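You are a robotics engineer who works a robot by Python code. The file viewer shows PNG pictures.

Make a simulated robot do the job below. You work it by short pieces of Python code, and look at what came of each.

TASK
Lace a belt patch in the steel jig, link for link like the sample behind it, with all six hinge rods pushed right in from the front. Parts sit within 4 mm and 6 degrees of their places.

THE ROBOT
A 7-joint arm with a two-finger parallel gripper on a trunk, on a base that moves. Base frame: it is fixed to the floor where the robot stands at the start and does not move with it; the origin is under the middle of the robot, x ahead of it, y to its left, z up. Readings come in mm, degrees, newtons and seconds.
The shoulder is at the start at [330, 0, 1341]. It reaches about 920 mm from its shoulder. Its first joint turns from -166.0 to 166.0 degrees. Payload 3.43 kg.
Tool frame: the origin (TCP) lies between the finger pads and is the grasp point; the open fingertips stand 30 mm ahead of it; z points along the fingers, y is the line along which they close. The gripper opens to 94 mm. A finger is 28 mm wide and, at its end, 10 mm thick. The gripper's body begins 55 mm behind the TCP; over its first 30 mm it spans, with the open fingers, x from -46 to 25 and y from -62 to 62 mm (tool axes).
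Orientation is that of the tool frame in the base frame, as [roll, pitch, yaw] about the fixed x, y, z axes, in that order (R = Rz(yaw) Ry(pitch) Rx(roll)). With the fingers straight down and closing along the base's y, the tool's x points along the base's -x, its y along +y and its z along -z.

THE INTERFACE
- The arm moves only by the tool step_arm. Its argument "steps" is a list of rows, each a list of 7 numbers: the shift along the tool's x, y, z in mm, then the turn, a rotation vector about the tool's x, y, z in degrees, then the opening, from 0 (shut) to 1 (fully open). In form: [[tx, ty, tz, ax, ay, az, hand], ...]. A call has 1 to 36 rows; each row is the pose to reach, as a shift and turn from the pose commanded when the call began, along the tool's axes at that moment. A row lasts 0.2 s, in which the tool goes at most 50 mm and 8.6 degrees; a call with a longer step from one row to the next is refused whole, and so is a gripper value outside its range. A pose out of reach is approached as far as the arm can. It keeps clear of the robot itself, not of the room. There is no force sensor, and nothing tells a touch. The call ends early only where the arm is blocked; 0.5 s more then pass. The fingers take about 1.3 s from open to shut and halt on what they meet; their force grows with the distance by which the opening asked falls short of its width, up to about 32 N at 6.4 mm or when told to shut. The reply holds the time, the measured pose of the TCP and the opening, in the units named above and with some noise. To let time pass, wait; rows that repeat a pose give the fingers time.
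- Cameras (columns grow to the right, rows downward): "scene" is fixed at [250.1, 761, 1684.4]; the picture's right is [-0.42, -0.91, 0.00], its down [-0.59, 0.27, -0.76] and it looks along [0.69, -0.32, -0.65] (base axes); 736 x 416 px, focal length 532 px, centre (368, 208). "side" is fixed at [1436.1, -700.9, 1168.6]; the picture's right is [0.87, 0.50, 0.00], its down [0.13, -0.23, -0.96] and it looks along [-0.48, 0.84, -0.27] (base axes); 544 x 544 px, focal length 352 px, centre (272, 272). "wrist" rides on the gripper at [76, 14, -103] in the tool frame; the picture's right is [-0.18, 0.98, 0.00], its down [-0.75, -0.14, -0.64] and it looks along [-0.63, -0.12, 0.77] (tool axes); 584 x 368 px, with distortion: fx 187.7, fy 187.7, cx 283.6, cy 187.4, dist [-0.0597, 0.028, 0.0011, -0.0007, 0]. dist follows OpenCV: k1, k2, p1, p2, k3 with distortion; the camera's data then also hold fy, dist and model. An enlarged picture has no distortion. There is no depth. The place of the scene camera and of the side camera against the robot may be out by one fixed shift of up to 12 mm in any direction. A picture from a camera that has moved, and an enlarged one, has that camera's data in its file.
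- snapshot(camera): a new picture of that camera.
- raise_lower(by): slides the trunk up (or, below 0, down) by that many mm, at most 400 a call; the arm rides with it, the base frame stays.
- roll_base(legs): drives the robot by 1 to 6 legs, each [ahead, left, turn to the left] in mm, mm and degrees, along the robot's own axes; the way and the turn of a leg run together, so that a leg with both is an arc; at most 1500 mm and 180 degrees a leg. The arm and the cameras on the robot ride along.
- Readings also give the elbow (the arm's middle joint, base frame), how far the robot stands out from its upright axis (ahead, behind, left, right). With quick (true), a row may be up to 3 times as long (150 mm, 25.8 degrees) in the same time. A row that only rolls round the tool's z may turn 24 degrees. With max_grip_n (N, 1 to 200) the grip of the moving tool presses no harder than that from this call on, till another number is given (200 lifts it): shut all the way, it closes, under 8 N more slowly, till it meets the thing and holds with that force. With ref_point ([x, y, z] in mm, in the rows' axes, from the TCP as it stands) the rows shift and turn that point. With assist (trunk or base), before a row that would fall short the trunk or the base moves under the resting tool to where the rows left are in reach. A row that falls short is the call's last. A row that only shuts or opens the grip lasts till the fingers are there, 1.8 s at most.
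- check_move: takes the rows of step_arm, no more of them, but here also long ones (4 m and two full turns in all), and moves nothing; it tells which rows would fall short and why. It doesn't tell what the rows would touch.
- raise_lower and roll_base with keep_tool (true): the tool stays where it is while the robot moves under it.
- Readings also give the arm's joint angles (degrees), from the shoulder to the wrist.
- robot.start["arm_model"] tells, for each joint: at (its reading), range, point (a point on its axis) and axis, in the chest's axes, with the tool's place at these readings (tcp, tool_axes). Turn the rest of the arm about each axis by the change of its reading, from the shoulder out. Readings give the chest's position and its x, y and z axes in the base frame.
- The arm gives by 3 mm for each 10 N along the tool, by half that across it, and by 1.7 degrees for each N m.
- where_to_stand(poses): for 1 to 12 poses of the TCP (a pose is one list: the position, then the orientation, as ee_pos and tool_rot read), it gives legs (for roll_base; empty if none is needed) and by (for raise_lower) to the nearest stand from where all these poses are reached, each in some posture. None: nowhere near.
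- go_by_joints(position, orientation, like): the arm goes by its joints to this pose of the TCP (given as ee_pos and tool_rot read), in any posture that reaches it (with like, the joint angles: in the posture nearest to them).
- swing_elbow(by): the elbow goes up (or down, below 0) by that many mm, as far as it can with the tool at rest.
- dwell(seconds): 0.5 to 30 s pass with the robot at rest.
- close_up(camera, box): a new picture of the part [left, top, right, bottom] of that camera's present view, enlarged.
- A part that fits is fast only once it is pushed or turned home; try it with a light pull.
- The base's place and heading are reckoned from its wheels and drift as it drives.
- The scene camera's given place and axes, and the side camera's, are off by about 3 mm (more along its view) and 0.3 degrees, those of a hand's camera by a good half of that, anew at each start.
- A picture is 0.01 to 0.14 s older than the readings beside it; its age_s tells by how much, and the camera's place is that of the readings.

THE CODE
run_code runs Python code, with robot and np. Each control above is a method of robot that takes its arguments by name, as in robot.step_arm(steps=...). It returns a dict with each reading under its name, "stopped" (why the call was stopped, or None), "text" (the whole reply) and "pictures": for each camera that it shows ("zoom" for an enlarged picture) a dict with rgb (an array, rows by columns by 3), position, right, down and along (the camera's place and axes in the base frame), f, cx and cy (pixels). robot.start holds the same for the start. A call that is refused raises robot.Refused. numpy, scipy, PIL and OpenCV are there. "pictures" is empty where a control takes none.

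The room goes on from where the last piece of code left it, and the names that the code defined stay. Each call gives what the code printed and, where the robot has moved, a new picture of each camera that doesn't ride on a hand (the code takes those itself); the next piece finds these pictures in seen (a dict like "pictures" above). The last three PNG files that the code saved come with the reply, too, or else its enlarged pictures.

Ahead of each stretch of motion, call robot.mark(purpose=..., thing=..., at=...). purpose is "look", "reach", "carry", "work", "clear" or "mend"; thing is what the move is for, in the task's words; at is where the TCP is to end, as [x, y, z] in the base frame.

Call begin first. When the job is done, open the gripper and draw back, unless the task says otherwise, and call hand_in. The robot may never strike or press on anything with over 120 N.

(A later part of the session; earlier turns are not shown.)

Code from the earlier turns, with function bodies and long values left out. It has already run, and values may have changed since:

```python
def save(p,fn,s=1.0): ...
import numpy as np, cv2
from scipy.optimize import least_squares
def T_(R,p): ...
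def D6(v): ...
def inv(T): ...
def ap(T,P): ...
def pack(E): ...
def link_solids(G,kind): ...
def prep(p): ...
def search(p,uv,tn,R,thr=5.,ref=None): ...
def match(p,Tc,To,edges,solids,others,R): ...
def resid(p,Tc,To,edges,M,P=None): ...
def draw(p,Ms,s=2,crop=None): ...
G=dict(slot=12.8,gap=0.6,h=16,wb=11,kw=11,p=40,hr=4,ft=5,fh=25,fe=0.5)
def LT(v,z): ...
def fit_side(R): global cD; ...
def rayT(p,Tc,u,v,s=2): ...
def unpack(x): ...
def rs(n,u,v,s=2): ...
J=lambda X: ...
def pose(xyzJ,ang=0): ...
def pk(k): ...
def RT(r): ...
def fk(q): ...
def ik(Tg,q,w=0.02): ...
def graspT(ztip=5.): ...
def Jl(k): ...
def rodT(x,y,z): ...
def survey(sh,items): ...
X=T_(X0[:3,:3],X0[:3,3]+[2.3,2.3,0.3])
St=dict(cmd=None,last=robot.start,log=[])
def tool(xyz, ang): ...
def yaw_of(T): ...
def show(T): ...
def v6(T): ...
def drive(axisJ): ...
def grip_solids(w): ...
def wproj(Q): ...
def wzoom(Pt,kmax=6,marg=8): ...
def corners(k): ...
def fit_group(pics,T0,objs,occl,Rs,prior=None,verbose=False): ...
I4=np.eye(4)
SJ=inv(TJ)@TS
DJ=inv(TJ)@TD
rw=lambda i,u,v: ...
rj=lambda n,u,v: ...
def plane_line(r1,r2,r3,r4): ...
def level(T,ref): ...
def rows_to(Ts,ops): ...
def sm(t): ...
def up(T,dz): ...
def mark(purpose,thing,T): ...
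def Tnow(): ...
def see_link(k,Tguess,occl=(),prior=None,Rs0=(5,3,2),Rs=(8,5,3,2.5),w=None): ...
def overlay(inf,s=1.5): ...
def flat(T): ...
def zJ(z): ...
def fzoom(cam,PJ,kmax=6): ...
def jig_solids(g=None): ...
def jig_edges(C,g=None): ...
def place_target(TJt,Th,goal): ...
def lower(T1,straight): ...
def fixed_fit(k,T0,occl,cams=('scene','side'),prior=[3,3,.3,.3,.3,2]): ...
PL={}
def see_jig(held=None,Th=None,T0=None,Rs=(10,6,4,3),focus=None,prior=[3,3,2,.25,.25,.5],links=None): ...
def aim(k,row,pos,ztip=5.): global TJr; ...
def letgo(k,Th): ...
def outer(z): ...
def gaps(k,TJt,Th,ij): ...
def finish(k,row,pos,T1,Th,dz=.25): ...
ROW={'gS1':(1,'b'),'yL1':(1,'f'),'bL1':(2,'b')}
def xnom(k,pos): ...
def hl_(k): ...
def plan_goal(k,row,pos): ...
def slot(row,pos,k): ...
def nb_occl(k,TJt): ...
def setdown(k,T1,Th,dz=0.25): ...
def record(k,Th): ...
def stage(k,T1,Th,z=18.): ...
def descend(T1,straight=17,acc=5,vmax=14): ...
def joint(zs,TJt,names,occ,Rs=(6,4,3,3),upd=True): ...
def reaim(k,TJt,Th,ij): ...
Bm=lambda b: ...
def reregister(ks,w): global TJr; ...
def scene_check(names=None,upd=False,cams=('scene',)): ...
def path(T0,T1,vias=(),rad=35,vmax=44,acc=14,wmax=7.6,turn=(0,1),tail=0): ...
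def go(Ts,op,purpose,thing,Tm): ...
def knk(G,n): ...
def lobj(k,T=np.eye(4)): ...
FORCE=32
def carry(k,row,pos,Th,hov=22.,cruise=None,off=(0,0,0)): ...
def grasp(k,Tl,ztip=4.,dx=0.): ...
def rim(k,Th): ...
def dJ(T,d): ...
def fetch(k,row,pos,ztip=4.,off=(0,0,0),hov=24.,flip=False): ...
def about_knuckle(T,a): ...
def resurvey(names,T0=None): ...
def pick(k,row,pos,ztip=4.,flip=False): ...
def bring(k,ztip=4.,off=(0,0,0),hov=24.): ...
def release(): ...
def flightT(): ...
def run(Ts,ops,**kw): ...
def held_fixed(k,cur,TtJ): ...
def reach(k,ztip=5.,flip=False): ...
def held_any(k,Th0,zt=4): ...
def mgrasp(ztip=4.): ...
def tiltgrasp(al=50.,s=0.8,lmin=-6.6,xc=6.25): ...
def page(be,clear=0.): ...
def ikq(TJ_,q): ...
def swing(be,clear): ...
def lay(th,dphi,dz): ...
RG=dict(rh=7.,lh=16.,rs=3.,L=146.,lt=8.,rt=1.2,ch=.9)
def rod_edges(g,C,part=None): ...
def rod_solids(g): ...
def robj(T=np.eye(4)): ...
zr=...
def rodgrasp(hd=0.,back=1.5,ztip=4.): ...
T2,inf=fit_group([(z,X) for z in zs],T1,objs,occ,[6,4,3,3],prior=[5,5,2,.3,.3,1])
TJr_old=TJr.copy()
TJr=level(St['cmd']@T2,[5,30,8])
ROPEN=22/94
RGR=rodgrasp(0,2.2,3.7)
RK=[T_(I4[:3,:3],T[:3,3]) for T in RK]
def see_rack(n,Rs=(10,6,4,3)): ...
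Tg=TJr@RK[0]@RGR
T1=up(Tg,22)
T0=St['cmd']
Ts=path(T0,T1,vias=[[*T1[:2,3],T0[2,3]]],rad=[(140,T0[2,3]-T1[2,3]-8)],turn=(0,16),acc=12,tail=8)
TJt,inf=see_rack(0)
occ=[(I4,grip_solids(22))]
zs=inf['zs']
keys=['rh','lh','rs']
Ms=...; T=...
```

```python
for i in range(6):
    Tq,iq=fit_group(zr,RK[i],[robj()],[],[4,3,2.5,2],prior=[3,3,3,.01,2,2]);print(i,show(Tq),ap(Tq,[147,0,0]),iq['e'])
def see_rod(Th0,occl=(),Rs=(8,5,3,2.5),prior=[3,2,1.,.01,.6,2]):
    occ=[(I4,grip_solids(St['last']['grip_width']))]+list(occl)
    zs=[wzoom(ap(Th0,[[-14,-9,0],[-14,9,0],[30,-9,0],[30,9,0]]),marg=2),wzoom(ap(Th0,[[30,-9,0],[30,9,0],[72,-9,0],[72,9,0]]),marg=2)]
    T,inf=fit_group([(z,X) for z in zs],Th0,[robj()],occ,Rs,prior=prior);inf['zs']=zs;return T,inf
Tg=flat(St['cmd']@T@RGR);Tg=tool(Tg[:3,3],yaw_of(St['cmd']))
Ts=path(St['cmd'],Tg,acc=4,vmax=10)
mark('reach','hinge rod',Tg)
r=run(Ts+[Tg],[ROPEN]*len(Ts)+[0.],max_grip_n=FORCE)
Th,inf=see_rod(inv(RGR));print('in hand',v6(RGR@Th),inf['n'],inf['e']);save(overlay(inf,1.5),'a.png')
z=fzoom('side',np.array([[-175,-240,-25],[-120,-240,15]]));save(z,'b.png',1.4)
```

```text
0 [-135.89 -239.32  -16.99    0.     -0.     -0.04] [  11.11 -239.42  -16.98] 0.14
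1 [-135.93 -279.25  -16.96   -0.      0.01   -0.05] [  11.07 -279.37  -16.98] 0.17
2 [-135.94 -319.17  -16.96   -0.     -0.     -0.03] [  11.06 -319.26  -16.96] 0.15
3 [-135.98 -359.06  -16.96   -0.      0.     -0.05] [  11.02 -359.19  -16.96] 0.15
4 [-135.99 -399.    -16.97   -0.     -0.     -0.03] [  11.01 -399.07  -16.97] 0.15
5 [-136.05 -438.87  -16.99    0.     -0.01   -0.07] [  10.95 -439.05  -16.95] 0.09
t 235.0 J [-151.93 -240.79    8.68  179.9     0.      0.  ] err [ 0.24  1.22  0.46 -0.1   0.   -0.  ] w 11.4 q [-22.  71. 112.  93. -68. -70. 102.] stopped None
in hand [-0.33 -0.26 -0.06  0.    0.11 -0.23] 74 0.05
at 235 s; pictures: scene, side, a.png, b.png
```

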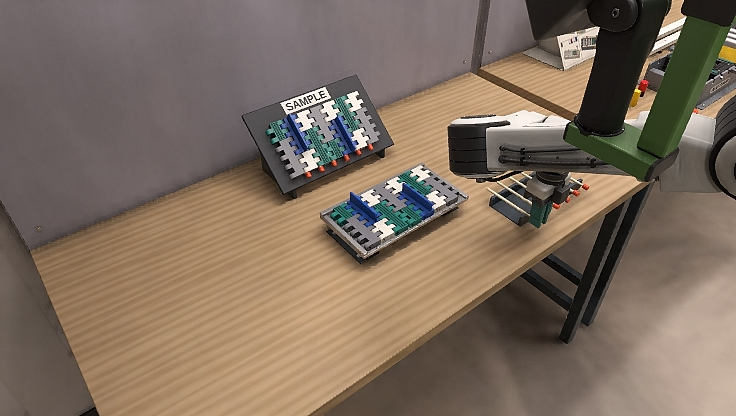

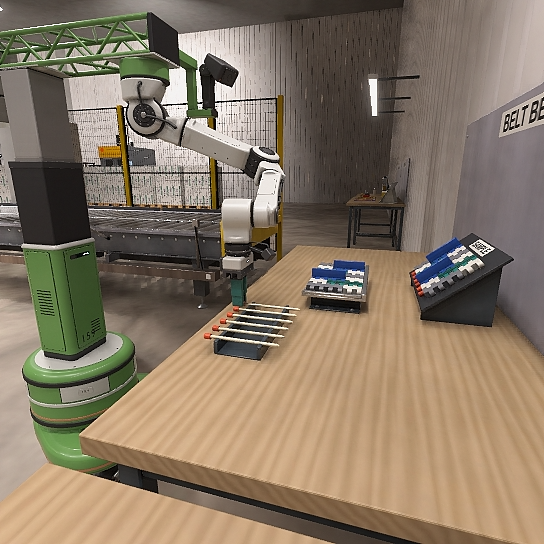

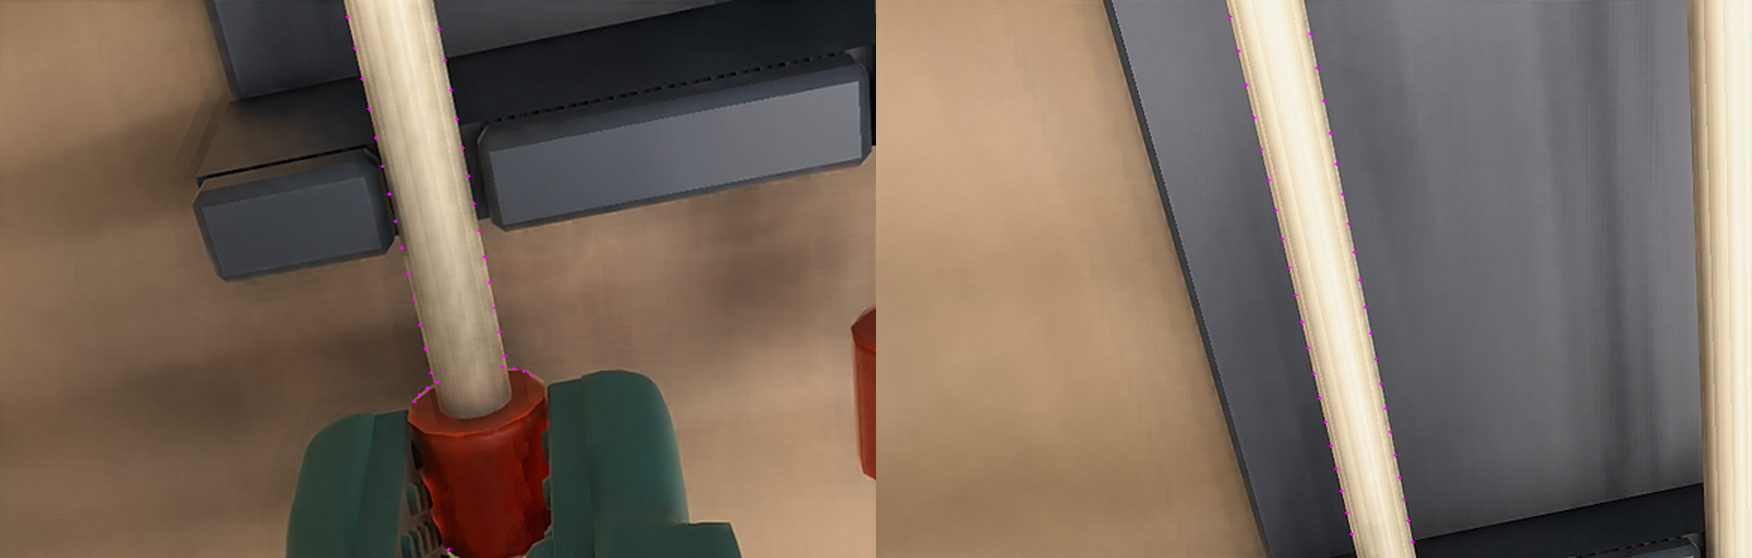

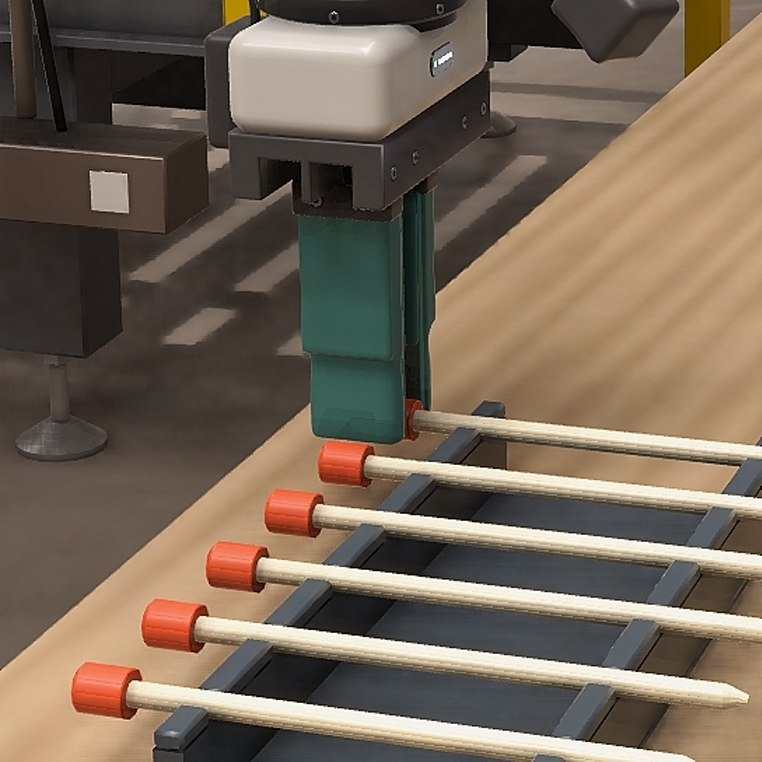

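```python
RK=[T_(I4[:3,:3],[x,y,-16.97]) for x,y in ((-135.89,-239.35),(-135.93,-279.3),(-135.94,-319.2),(-135.98,-359.1),(-135.99,-399.03),(-136.05,-438.93))]
ZH=7.7
def holes(h):
    "x, y of the knuckles of hinge h (1..6)"
    P=[]
    for j,T in PL.items():
        n=4 if j[1]=='L' else 2;hl=12.5*n
        if ROW[j][0]==h: P+=[(*ap(T,[-hl+18.75+25*i,-20,7.9])[:2],j) for i in range(n)]
        if ROW[j][0]==h+1: P+=[(*ap(T,[-hl+6.25+25*i,20,7.9])[:2],j) for i in range(n)]
    return sorted(P)
def rod_at(x,y,z=ZH): return T_(I4[:3,:3],[x,y,z])
def carry_rod(y,Th,xs=-151.):
    T0=St['cmd'];T1=flat(TJr@rod_at(xs,y)@inv(Th));a=inv(TJr)@T0;b=inv(TJr)@T1;a=a[:3,3];b=b[:3,3]
    vias=[[a[0],a[1],a[2]+17],[b[0]-8,max(a[1]+45,-205),b[2]+1],[b[0]-8,b[1]-22,b[2]]]
    Ts=path(T0,T1,vias=[ap(TJr,v) for v in vias],rad=[(8,22),(22,40),(40,14)],acc=8,vmax=34,tail=8)
    return Ts,T1
def rod_fixed(cur,cams=('scene','side'),x0=60,occ=()):
    zs=[]
    for c in cams:
        Tc=SJ if c=='scene' else DJ
        zs.append((fzoom(c,ap(cur,[[0,0,-8],[0,0,8],[160,0,-8],[160,0,8]])),Tc))
    oc=[(cur@RGR,grip_solids(11.4)),(I4,jig_solids())]+[(PL[j],link_solids(G,j)) for j in PL]+list(occ)
    T,i=fit_group(zs,cur,[robj()],oc,[10,6,4,3,2.5],prior=[3,3,3,.01,2,2]);i['zs']=[z for z,_ in zs];return T,i
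for h in range(1,7): print(h,[(round(x),round(y,1)) for x,y,j in holes(h)])
Ts,T1=carry_rod(100.5,Th)
for T in Ts: print(np.round(ap(inv(TJr)@T@Th,[147,0,0]),1),end=' ')
r=go(Ts,0.,'carry','hinge rod',T1)
Th2,inf=see_rod(Th);print('in hand',v6(RGR@Th2),inf['n'],inf['e'])
cur=inv(TJr)@St['cmd']@Th2
Tf,i=rod_fixed(cur);print('rod',show(Tf),'tip',ap(Tf,[147,0,0]),i['n'],i['nv'],i['e'])
for n_,z in zip('ab',i['zs']): save(draw(z,[m[3] for m in i['Ms'] if m[0] is z],1.8),n_+'.png')
```

```text
1 [(10, np.float64(101.1)), (23, np.float64(100.1)), (35, np.float64(101.0)), (48, np.float64(100.0)), (60, np.float64(100.6)), (73, np.float64(99.9)), (85, np.float64(100.4)), (98, np.float64(99.9)), (110, np.float64(100.2)), (123, np.float64(100.2)), (135, np.float64(100.1)), (148, np.float64(100.4))]
2 [(9, np.float64(62.0)), (22, np.float64(61.0)), (34, np.float64(61.7)), (47, np.float64(60.9)), (59, np.float64(61.4)), (72, np.float64(60.5)), (84, np.float64(61.2)), (97, np.float64(60.3)), (110, np.float64(59.9)), (122, np.float64(60.2)), (135, np.float64(60.3)), (147, np.float64(60.0))]
3 [(9, np.float64(19.7)), (21, np.float64(21.9)), (34, np.float64(19.9)), (46, np.float64(21.6)), (60, np.float64(20.2)), (71, np.float64(21.3)), (85, np.float64(20.3)), (96, np.float64(21.0)), (110, np.float64(20.5)), (123, np.float64(20.1)), (135, np.float64(20.6)), (148, np.float64(20.4))]
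4 [(10, np.float64(-20.0)), (22, np.float64(-20.2)), (35, np.float64(-19.7)), (47, np.float64(-20.0)), (60, np.float64(-19.5)), (73, np.float64(-19.7)), (85, np.float64(-19.2)), (98, np.float64(-19.6)), (110, np.float64(-20.9)), (123, np.float64(-19.5)), (135, np.float64(-20.8)), (148, np.float64(-19.3))]
5 [(11, np.float64(-60.0)), (23, np.float64(-59.8)), (36, np.float64(-59.9)), (48, np.float64(-59.6)), (61, np.float64(-59.9)), (73, np.float64(-59.3)), (86, np.float64(-59.9)), (98, np.float64(-59.1)), (111, np.float64(-59.9)), (123, np.float64(-60.9)), (136, np.float64(-59.9)), (148, np.float64(-60.8))]
6 [(10, np.float64(-99.1)), (24, np.float64(-99.9)), (35, np.float64(-99.2)), (49, np.float64(-99.9)), (60, np.float64(-99.2)), (73, np.float64(-99.9)), (85, np.float64(-99.2)), (98, np.float64(-99.9)), (110, np.float64(-100.5)), (123, np.float64(-99.9)), (135, np.float64(-100.3)), (148, np.float64(-99.9))]
[  10.7 -240.4  -13.3] [  10.  -239.    -4.5] [   4.5 -228.2    1.5] [  -4.5 -209.7    5.4] [ -10.6 -182.9    7.8] [ -12.1 -150.2    8.2] [ -12.1 -117.3    8.1] [-12.1 -84.4   8. ] [-12.1 -51.4   7.9] [-12.1 -18.5   7.7] [-12.1  14.4   7.6] [-12.   45.5   7.5] [-11.1  69.4   7.4] [-8.9 85.7  7.4] [-6.3 94.3  7.4] [-4.7 98.7  7.4] [ -4.1 100.5   7.4] t 238.7 J [-165.9    99.53   34.18 -179.9     0.3     0.  ] err [ 1.01  1.16 -0.16  0.1  -0.3   0.23] w 11.4 q [-69.  85. 124. 103. -75. -59. 140.] stopped None
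in hand [-4.3   0.56 -8.69  0.    0.16 -0.19] 77 0.04
rod [-156.41  103.56    2.56   -0.      0.28   -0.09] tip [ -9.41 103.32   1.84] 111 205 0.17
at 239 s; pictures: scene, side, a.png, b.png
```

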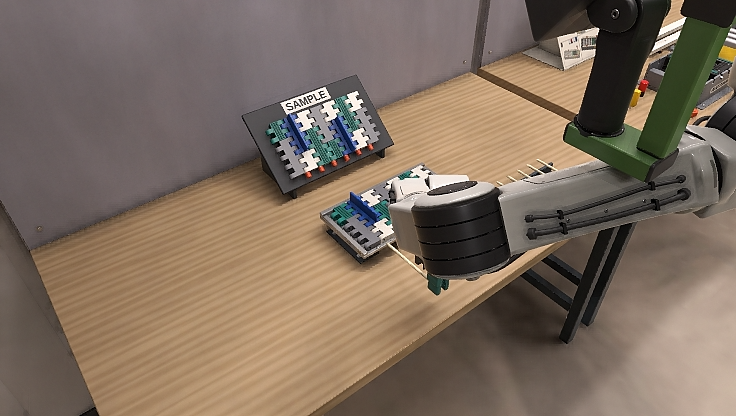

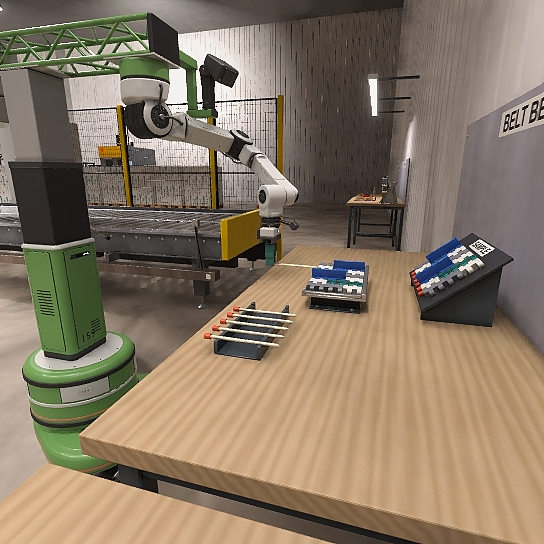

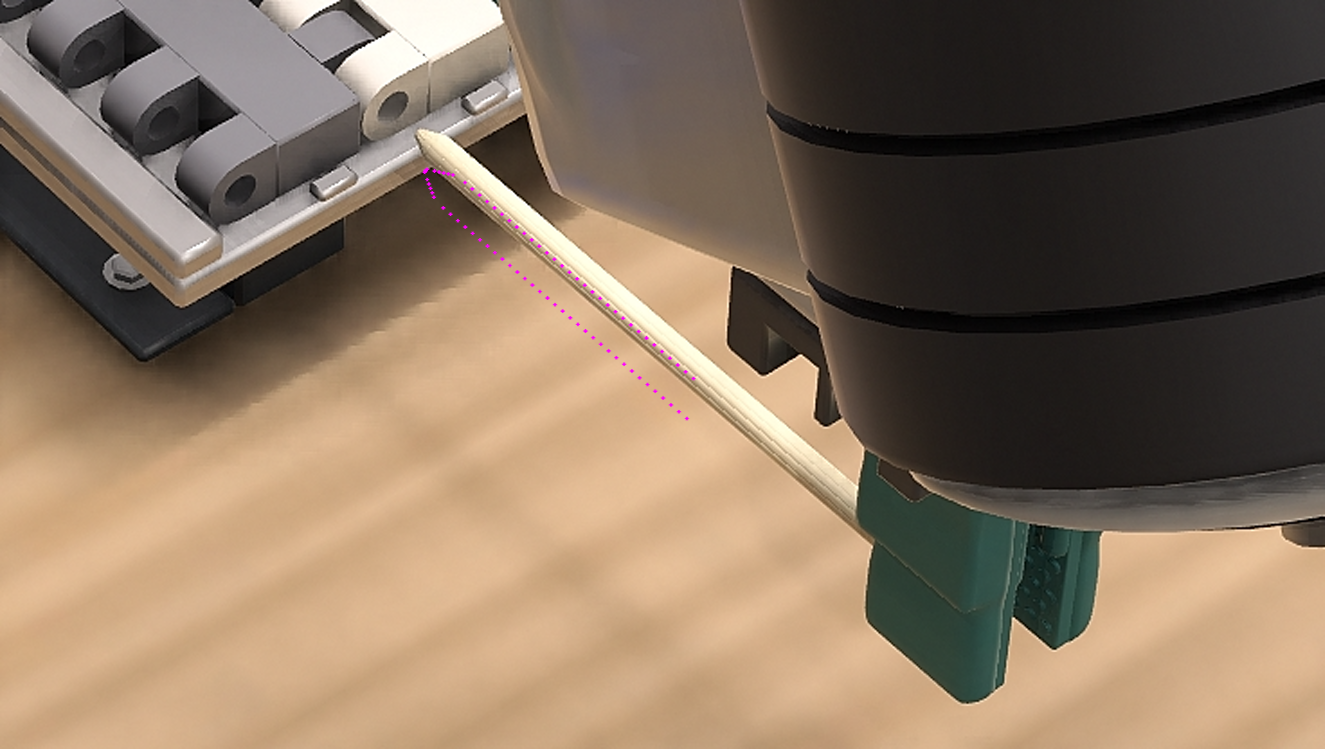

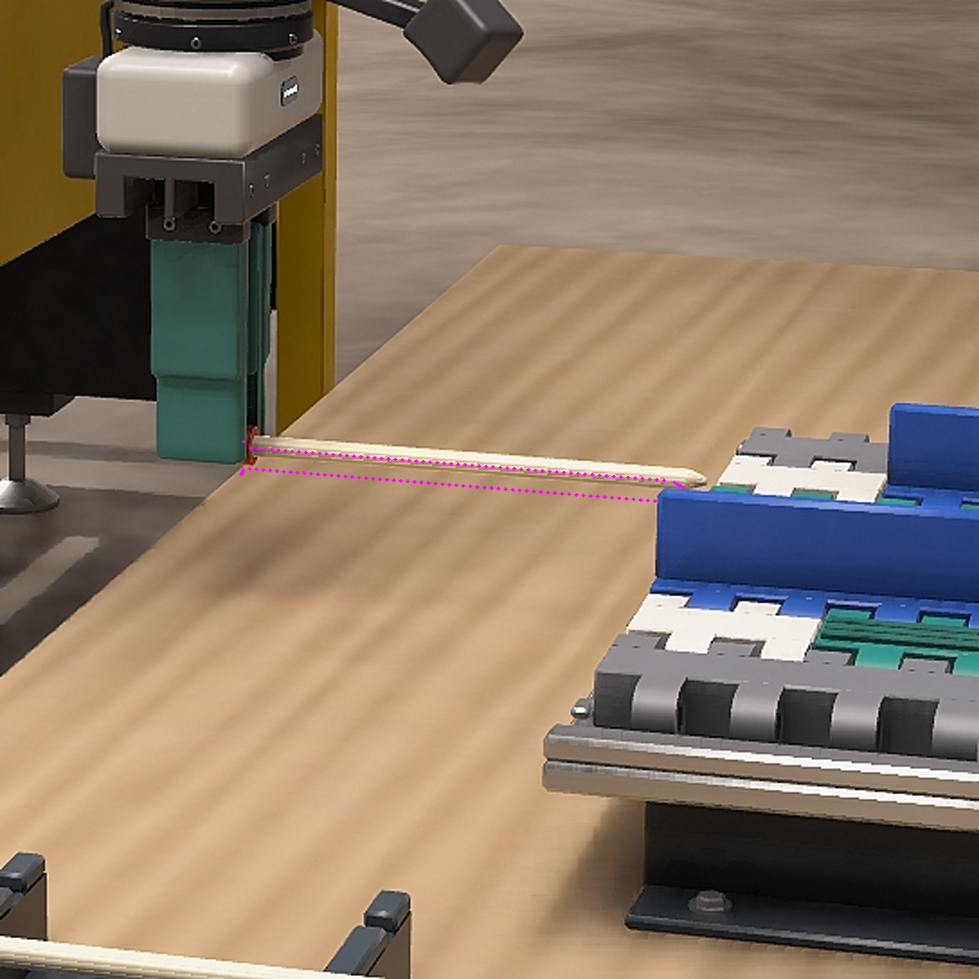

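```python
save(overlay(inf,1.5),'c.png')
cur=inv(TJr)@St['cmd']@Th
Tf,i=rod_fixed(cur);print('expected',show(cur),'rod',show(Tf),'tip',ap(Tf,[147,0,0]),i['n'],i['nv'],i['e'])
for n_,z in zip('ab',i['zs']): save(draw(z,[m[3] for m in i['Ms'] if m[0] is z],1.8),n_+'.png')
```

```text
expected [-151.05  100.5     7.67   -0.      0.11    0.  ] rod [-150.76  101.34    7.67   -0.      0.35   -0.2 ] tip [ -3.76 100.83   6.76] 217 218 0.13
at 239 s; pictures: c.png, a.png, b.png
```

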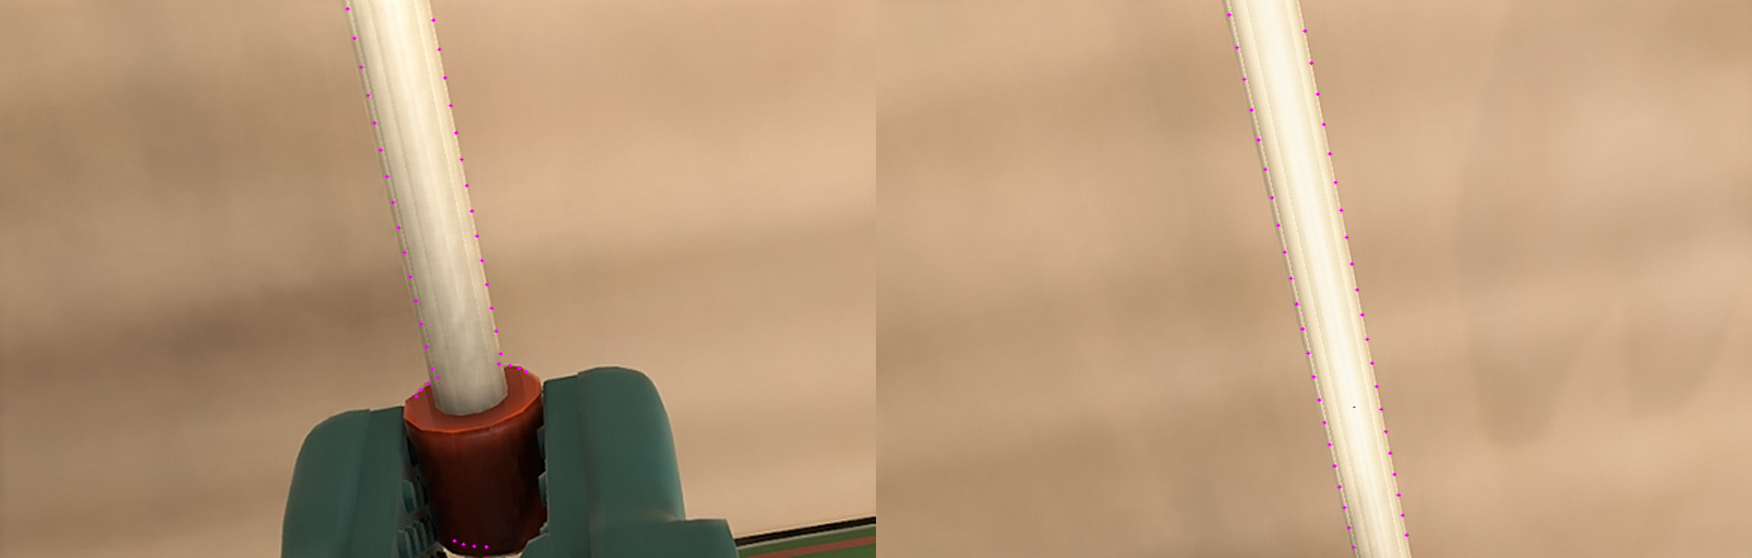

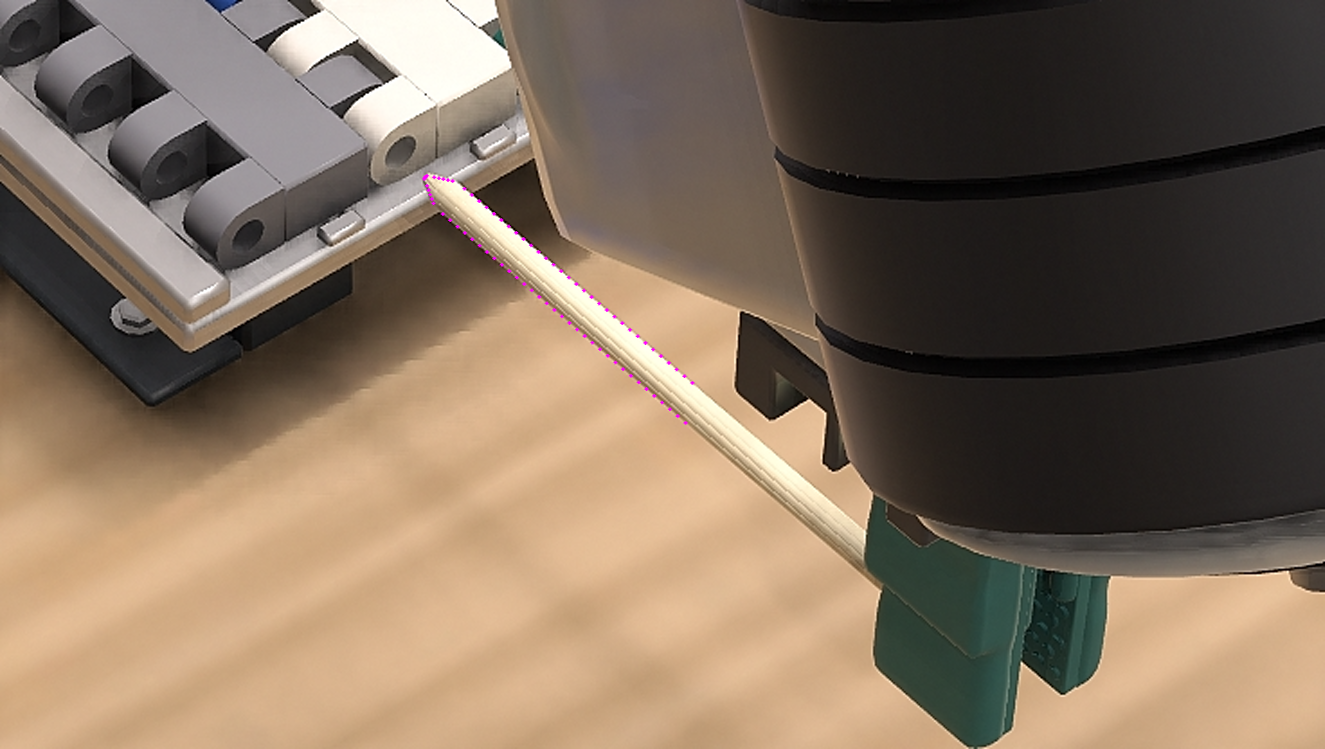

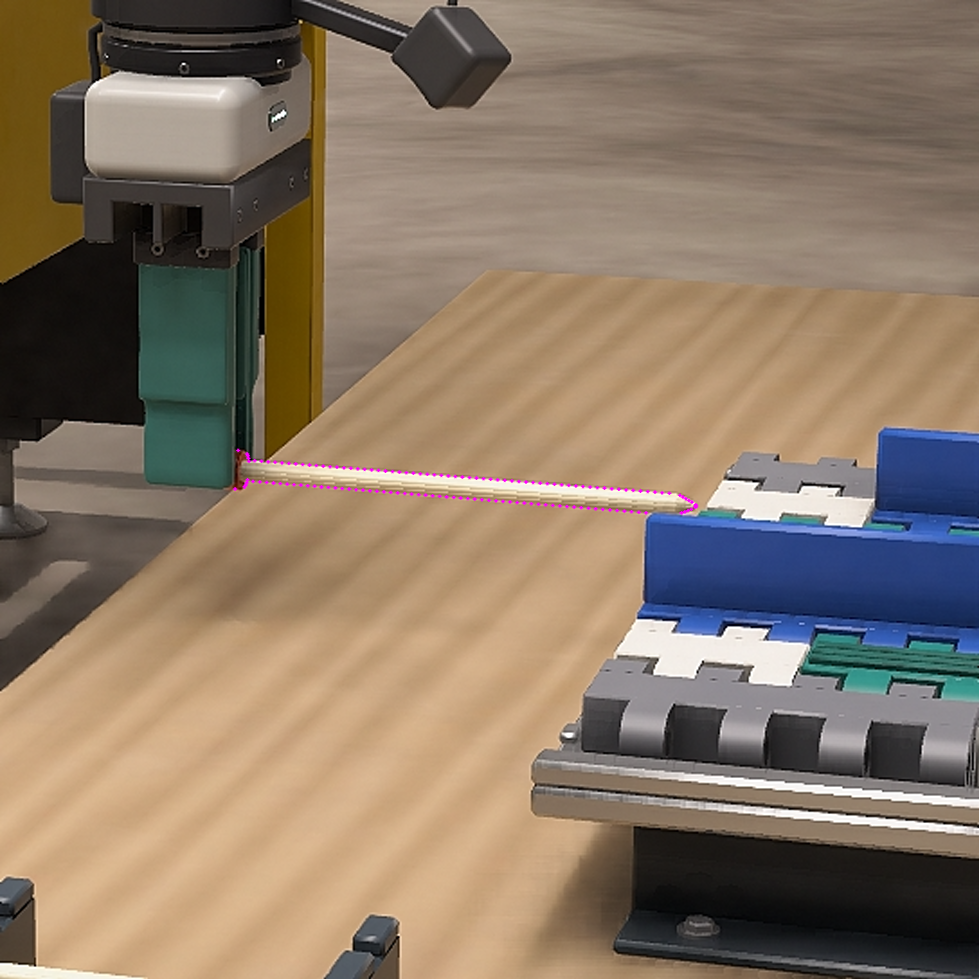

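```python
Tw,iw=fit_group([(i['zs'][0],SJ),(i['zs'][1],DJ)],I4,[lobj('wS2',PL['wS2']),lobj('yL1',PL['yL1'])],[(PL[j],link_solids(G,j)) for j in PL if j not in('wS2','yL1')],[4,3,2.5],prior=[2,2,2,.01,.01,.01]);print('links seen by the fixed cameras',v6(Tw),iw['e'],iw['n'])
def rod_cmd(Tf,goal):
    "command that takes the rod from its measured pose Tf (J) to goal (J)"
    return TJr@goal@inv(Tf)@inv(TJr)@St['cmd']
def thread(Ta,Tb,vmax=14,acc=4,lead=5.):
    "Ta: corrected pose abreast of the present one; the correction is spread over the first mm"
    Ts=path(Ta,Tb,acc=acc,vmax=vmax);return Ts
Tf0=T_(Tf[:3,:3],Tf[:3,3])
Ta=rod_cmd(Tf,rod_at(Tf[0,3],100.6,7.75));Tb=rod_cmd(Tf,rod_at(-75,100.5,7.75))
print(v6(inv(St['cmd'])@Ta))
Ts=thread(Ta,Tb,vmax=12,acc=3);print([round(float(ap(inv(Ta),T[:3,3])[0]),1) for T in Ts])
r=go(Ts,0.,'work','hinge rod',Tb)
cur=rod_at(-75,100.5,7.75)
Tf,i=rod_fixed(cur);print('rod',show(Tf),'tip',ap(Tf,[147,0,0]),i['n'],i['nv'],i['e'])
for n_,z in zip('ab',i['zs']): save(draw(z,[m[3] for m in i['Ms'] if m[0] is z],1.6),n_+'.png')
w=robot.snapshot(camera='wrist')['pictures']['wrist'];save(w,'c.png',2)
```

```text
links seen by the fixed cameras [ 0.09 -0.08 -0.09  0.    0.   -0.  ] 0.23 505
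[-0.16  0.8   0.02 -0.    0.35 -0.2 ]
[2.0, 7.0, 15.0, 25.9, 37.9, 49.9, 60.8, 68.8, 73.8, 75.8]
t 241.0 J [ -93.21   98.51   34.58 -179.9    -0.2     0.4 ] err [-1.89  1.27 -0.59  0.1  -0.15  0.02] w 11.4 q [-62.  82. 119.  90. -81. -61. 148.] stopped None
rod [-74.27  99.67   7.59   0.    -0.26  -0.56] tip [72.72 98.24  8.26] 69 69 0.18
at 241 s; pictures: scene, side, a.png, b.png, c.png
```

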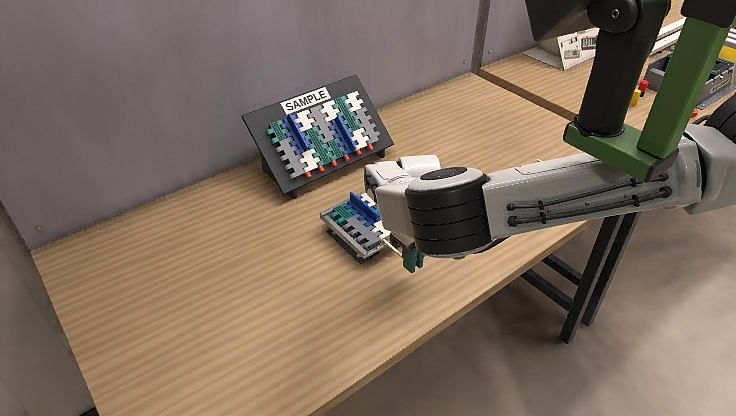

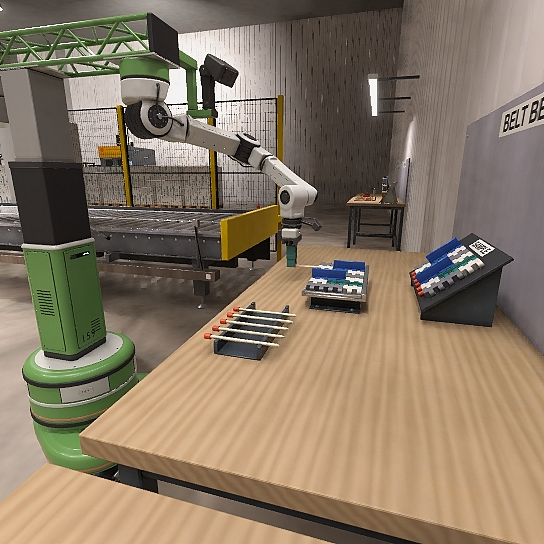

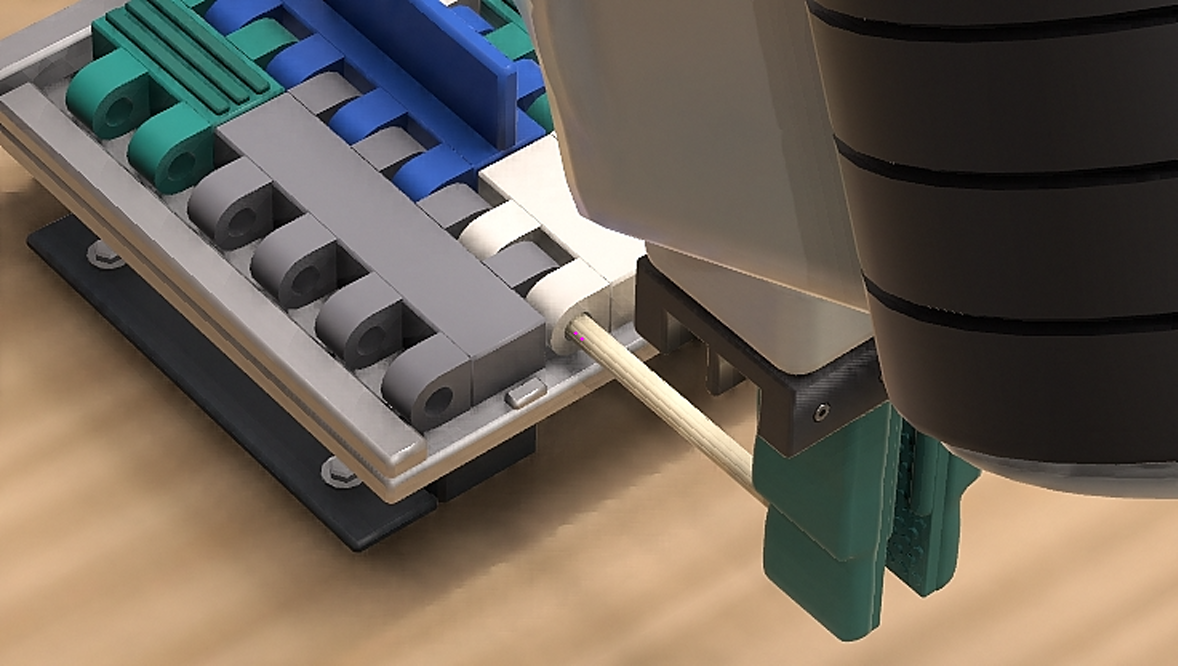

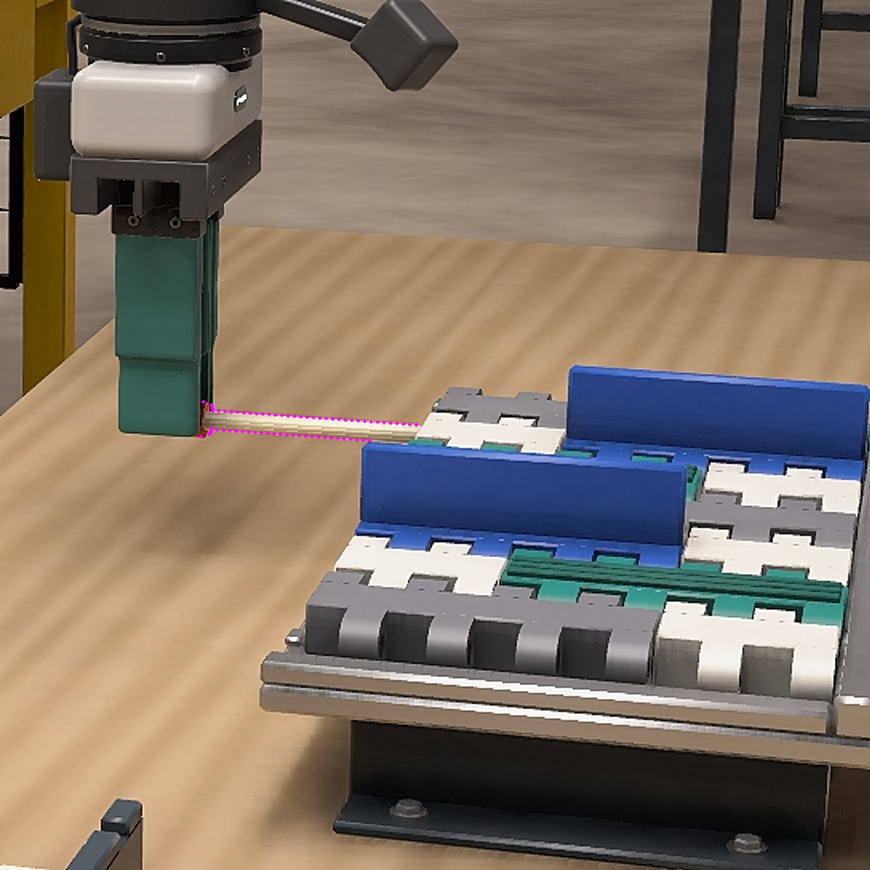

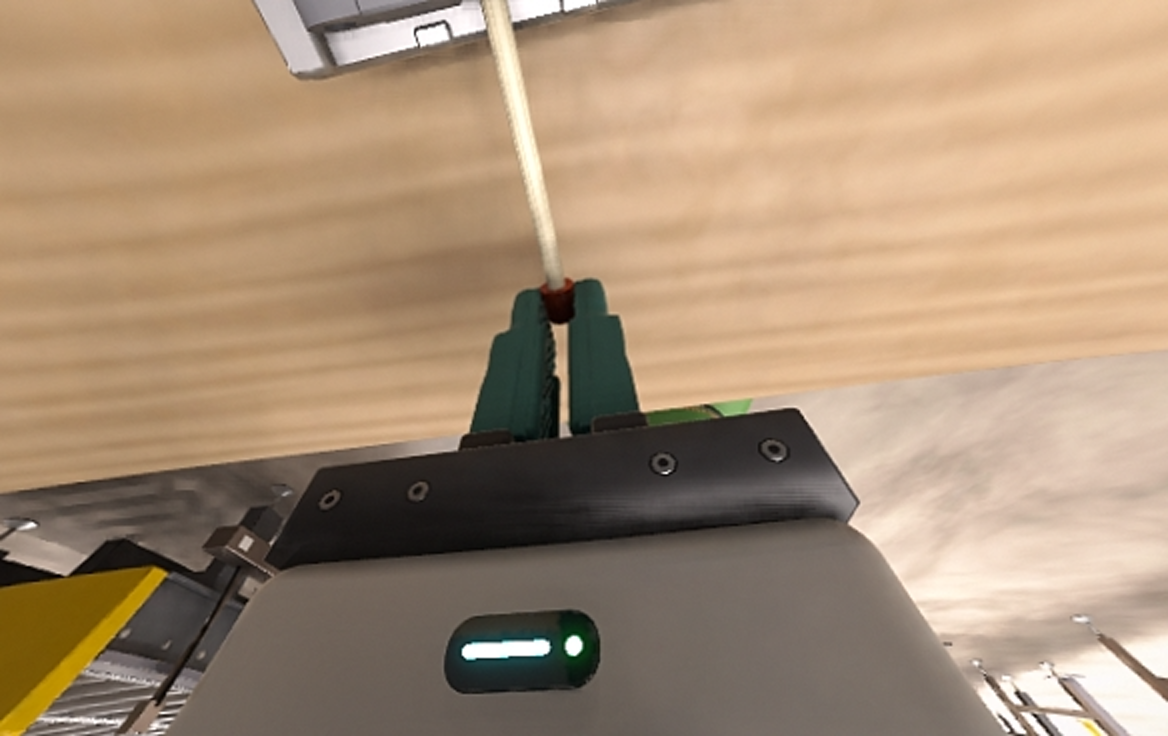

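```python
Tb=dJ(St['cmd'],[76,0,0])
Ts=path(St['cmd'],Tb,acc=3,vmax=12)
r=go(Ts,0.,'work','hinge rod',Tb)
def front_view(y,T0=None,names=None):
    "jig frame in the tool, from the front of the jig and the front links"
    T0=inv(St['cmd'])@TJr if T0 is None else T0
    occ=[(I4,grip_solids(St['last']['grip_width']))]
    zs=[wzoom(ap(T0,g),marg=2) for g in ([[-12,y+45,8],[-12,y-10,8],[35,y+45,16],[35,y-10,16]],[[-12,y-45,8],[-12,y+10,8],[35,y-45,16],[35,y+10,16]],[[30,y-45,16],[30,y+45,16],[70,y-45,16],[70,y+45,16]])]
    names=[j for j in PL if abs(PL[j][1,3]-y)<75 and PL[j][0,3]<110]
    objs=[(I4,jig_edges,jig_solids())]+[lobj(j,PL[j]) for j in names]
    T,inf=fit_group([(z,X) for z in zs],T0,objs,occ,(10,6,4,3),prior=[3,3,2,.25,.25,.5]);inf['zs']=zs;inf['names']=names
    return T,inf
TJt,ij=front_view(100);print('tool in J',show(inv(TJt)),'rod',show(inv(TJt)@Th),ij['n'],ij['e'])
save(overlay(ij,1),'a.png')
z=wzoom(ap(Th,[[-14,-16,0],[-14,16,0],[22,-16,8],[22,16,8]]),marg=1);save(z,'b.png',2)
```

```text
t 243.7 J [ -15.67   98.79   33.98 -179.9    -0.3     0.4 ] err [-0.35  1.    0.02  0.1  -0.05  0.02] w 11.4 q [-53.  80. 116.  73. -87. -62. 157.] stopped None
tool in J [ -15.83   99.32   34.24 -179.5    -0.26    0.53] rod [ 0.16 99.44  7.95  0.5  -0.15  0.3 ] 850 0.62
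at 244 s; pictures: scene, side, a.png, b.png
```

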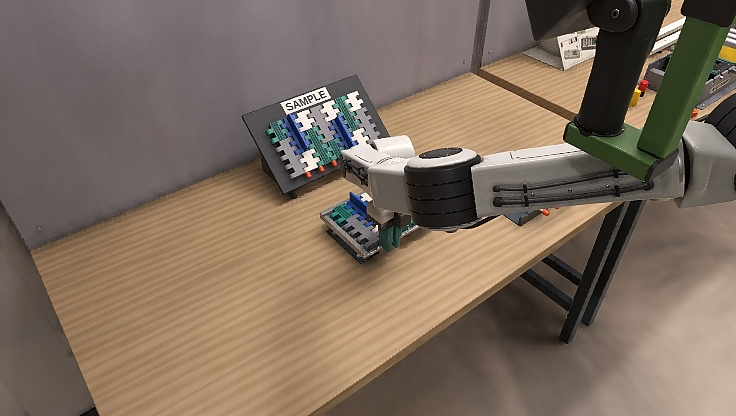

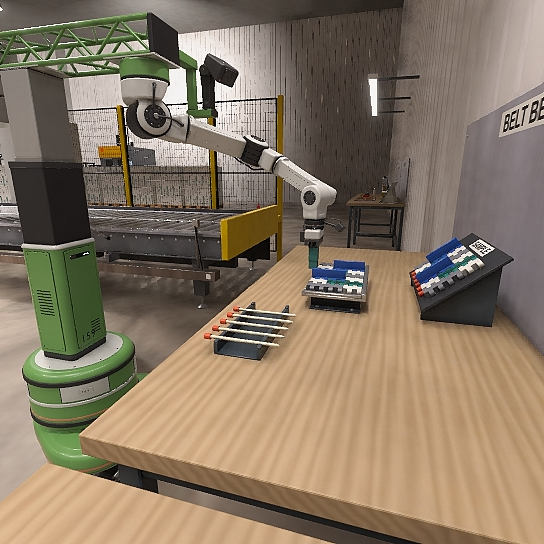

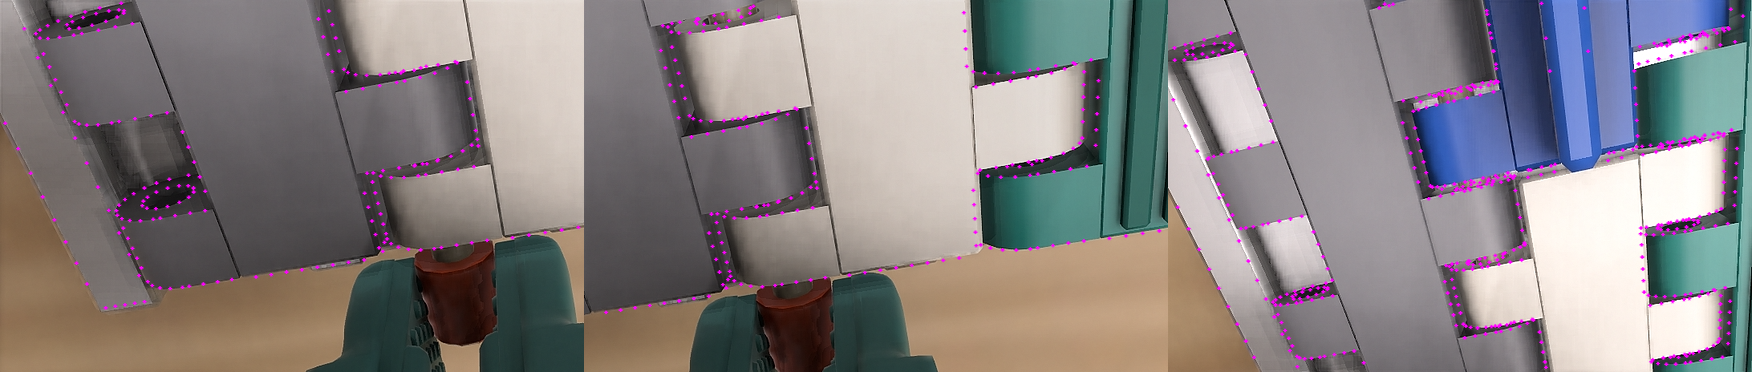

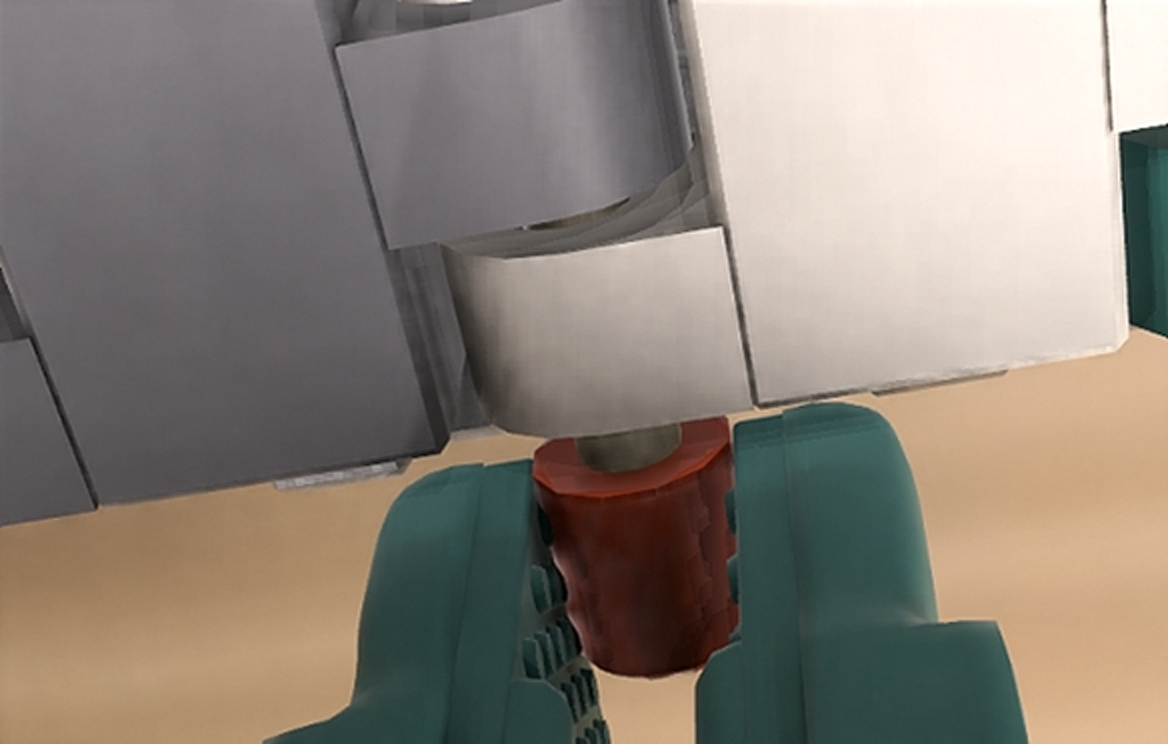

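```python
def front_joint(ij,TJt,Th,upd=True):
    occ=[(I4,grip_solids(St['last']['grip_width'])),(Th,rod_solids(RG))]
    T,Ms=joint(ij['zs'],TJt,ij['names'],occ,Rs=(10,6,4,3),upd=upd);return T,Ms
def head_x(Th,TJt,occl=()):
    "slide of the rod along its axis, from the upper rim of the head's shoulder and the rear rim"
    z=wzoom(ap(Th,[[-14,-16,0],[-14,16,0],[22,-16,8],[22,16,8]]),marg=1)
    a=np.radians(np.linspace(55,125,12))
    def ed(C):
        P=np.vstack([np.c_[0*a-.25,6.15*np.cos(a),6.15*np.sin(a)],np.c_[0*a-13.75,6.15*np.cos(a),6.15*np.sin(a)]]);Tn=np.tile(np.c_[0*a,-np.sin(a),np.cos(a)],(2,1));return P,Tn,np.r_[np.full(12,.3),np.ones(12)]
    T,i=fit_group([(z,X)],Th,[(I4,ed,[])],[],[14,8,5,3],prior=[3,.05,.05,.01,.01,.01]);i['zs']=[z];return T,i
TJt,Ms=front_joint(ij,TJt,Th)
Th1,ih=head_x(Th,TJt);print('head in hand',v6(RGR@Th1),'rod in J',show(inv(TJt)@Th1),ih['e'],ih['n'])
save(overlay(ih,1.5),'a.png')
```

```text
joint e 0.23 jig pts 49 frame change [-0.34 -0.12 -1.68  0.72  0.09  0.02]
   yL1 [ 54.43 120.49  -0.03] change [0.42 0.48 0.15] 382
   bL1 [104.13  81.05  -0.34] change [0.41 0.78 0.03] 70
   wS2 [28.84 80.39 -0.21] change [ 0.15 -0.63  0.06] 282
   gL1 [52.73 40.88 -0.77] change [-0.11 -0.65 -0.09] 129
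head in hand [-0.26 -0.26 -0.06 -0.    0.11 -0.23] rod in J [ 0.6  99.67  8.37 -0.22 -0.24  0.28] 1.06 24
at 244 s; pictures: a.png
```

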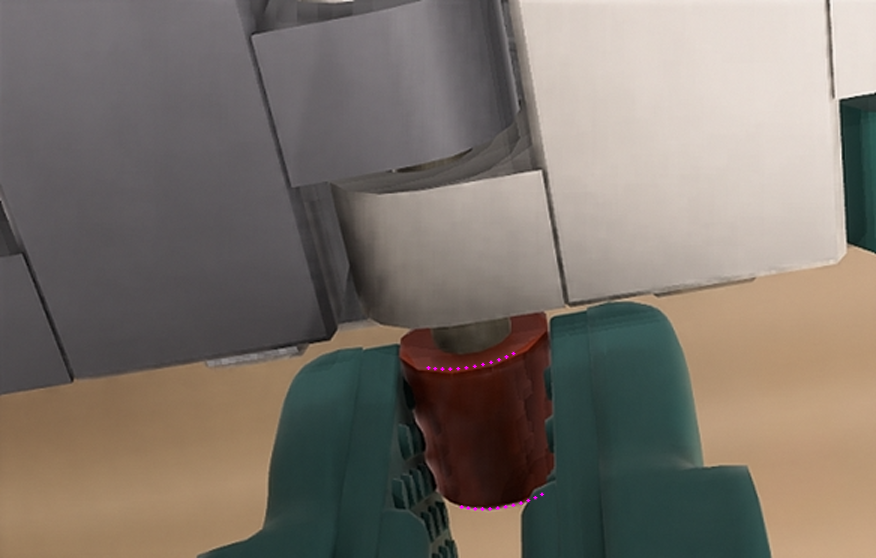

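```python
Tb=dJ(St['cmd'],[7.2,0.5,-0.1])
mark('work','hinge rod',Tb);r=run(path(St['cmd'],Tb,acc=2,vmax=4),0.)
TJt,ij=front_view(100,T0=T_(I4[:3,:3],[-6,0.5,0])@TJt);TJt,Ms=front_joint(ij,TJt,Th)
Th1,ih=head_x(Th,TJt);print('head in hand',v6(RGR@Th1),'rod in J',show(inv(TJt)@Th1),'face',ap(PL['wS2'],[-24.3,20,7.9]),ih['e'],ih['n'])
save(ih['zs'][0],'a.png',2)
z=fzoom('side',np.array([[-30,100,0],[60,100,30]]));save(z,'b.png',1.5)
```

```text
t 244.6 J [  -8.91  100.34   33.58 -179.8    -0.1     0.3 ] err [-0.79 -0.06  0.32  0.2  -0.25  0.12] w 11.4 q [-52.  79. 115.  71. -87. -63. 158.] stopped None
joint e 0.26 jig pts 44 frame change [-0.26 -0.22  0.84 -0.26  0.05  0.08]
   yL1 [ 54.92 120.56   0.01] change [0.49 0.07 0.05] 403
   bL1 [104.41  81.13  -0.11] change [0.27 0.08 0.23] 73
   wS2 [29.91 80.6  -1.27] change [ 1.06  0.21 -1.06] 222
   gL1 [53.03 40.66 -0.2 ] change [ 0.3  -0.22  0.57] 153
head in hand [-0.17 -0.25 -0.06  0.    0.11 -0.23] rod in J [  6.88 100.85   7.78  -0.13  -0.14   0.11] face [  6.06 101.14   7.7 ] 0.47 12
at 245 s; pictures: scene, side, a.png, b.png
```

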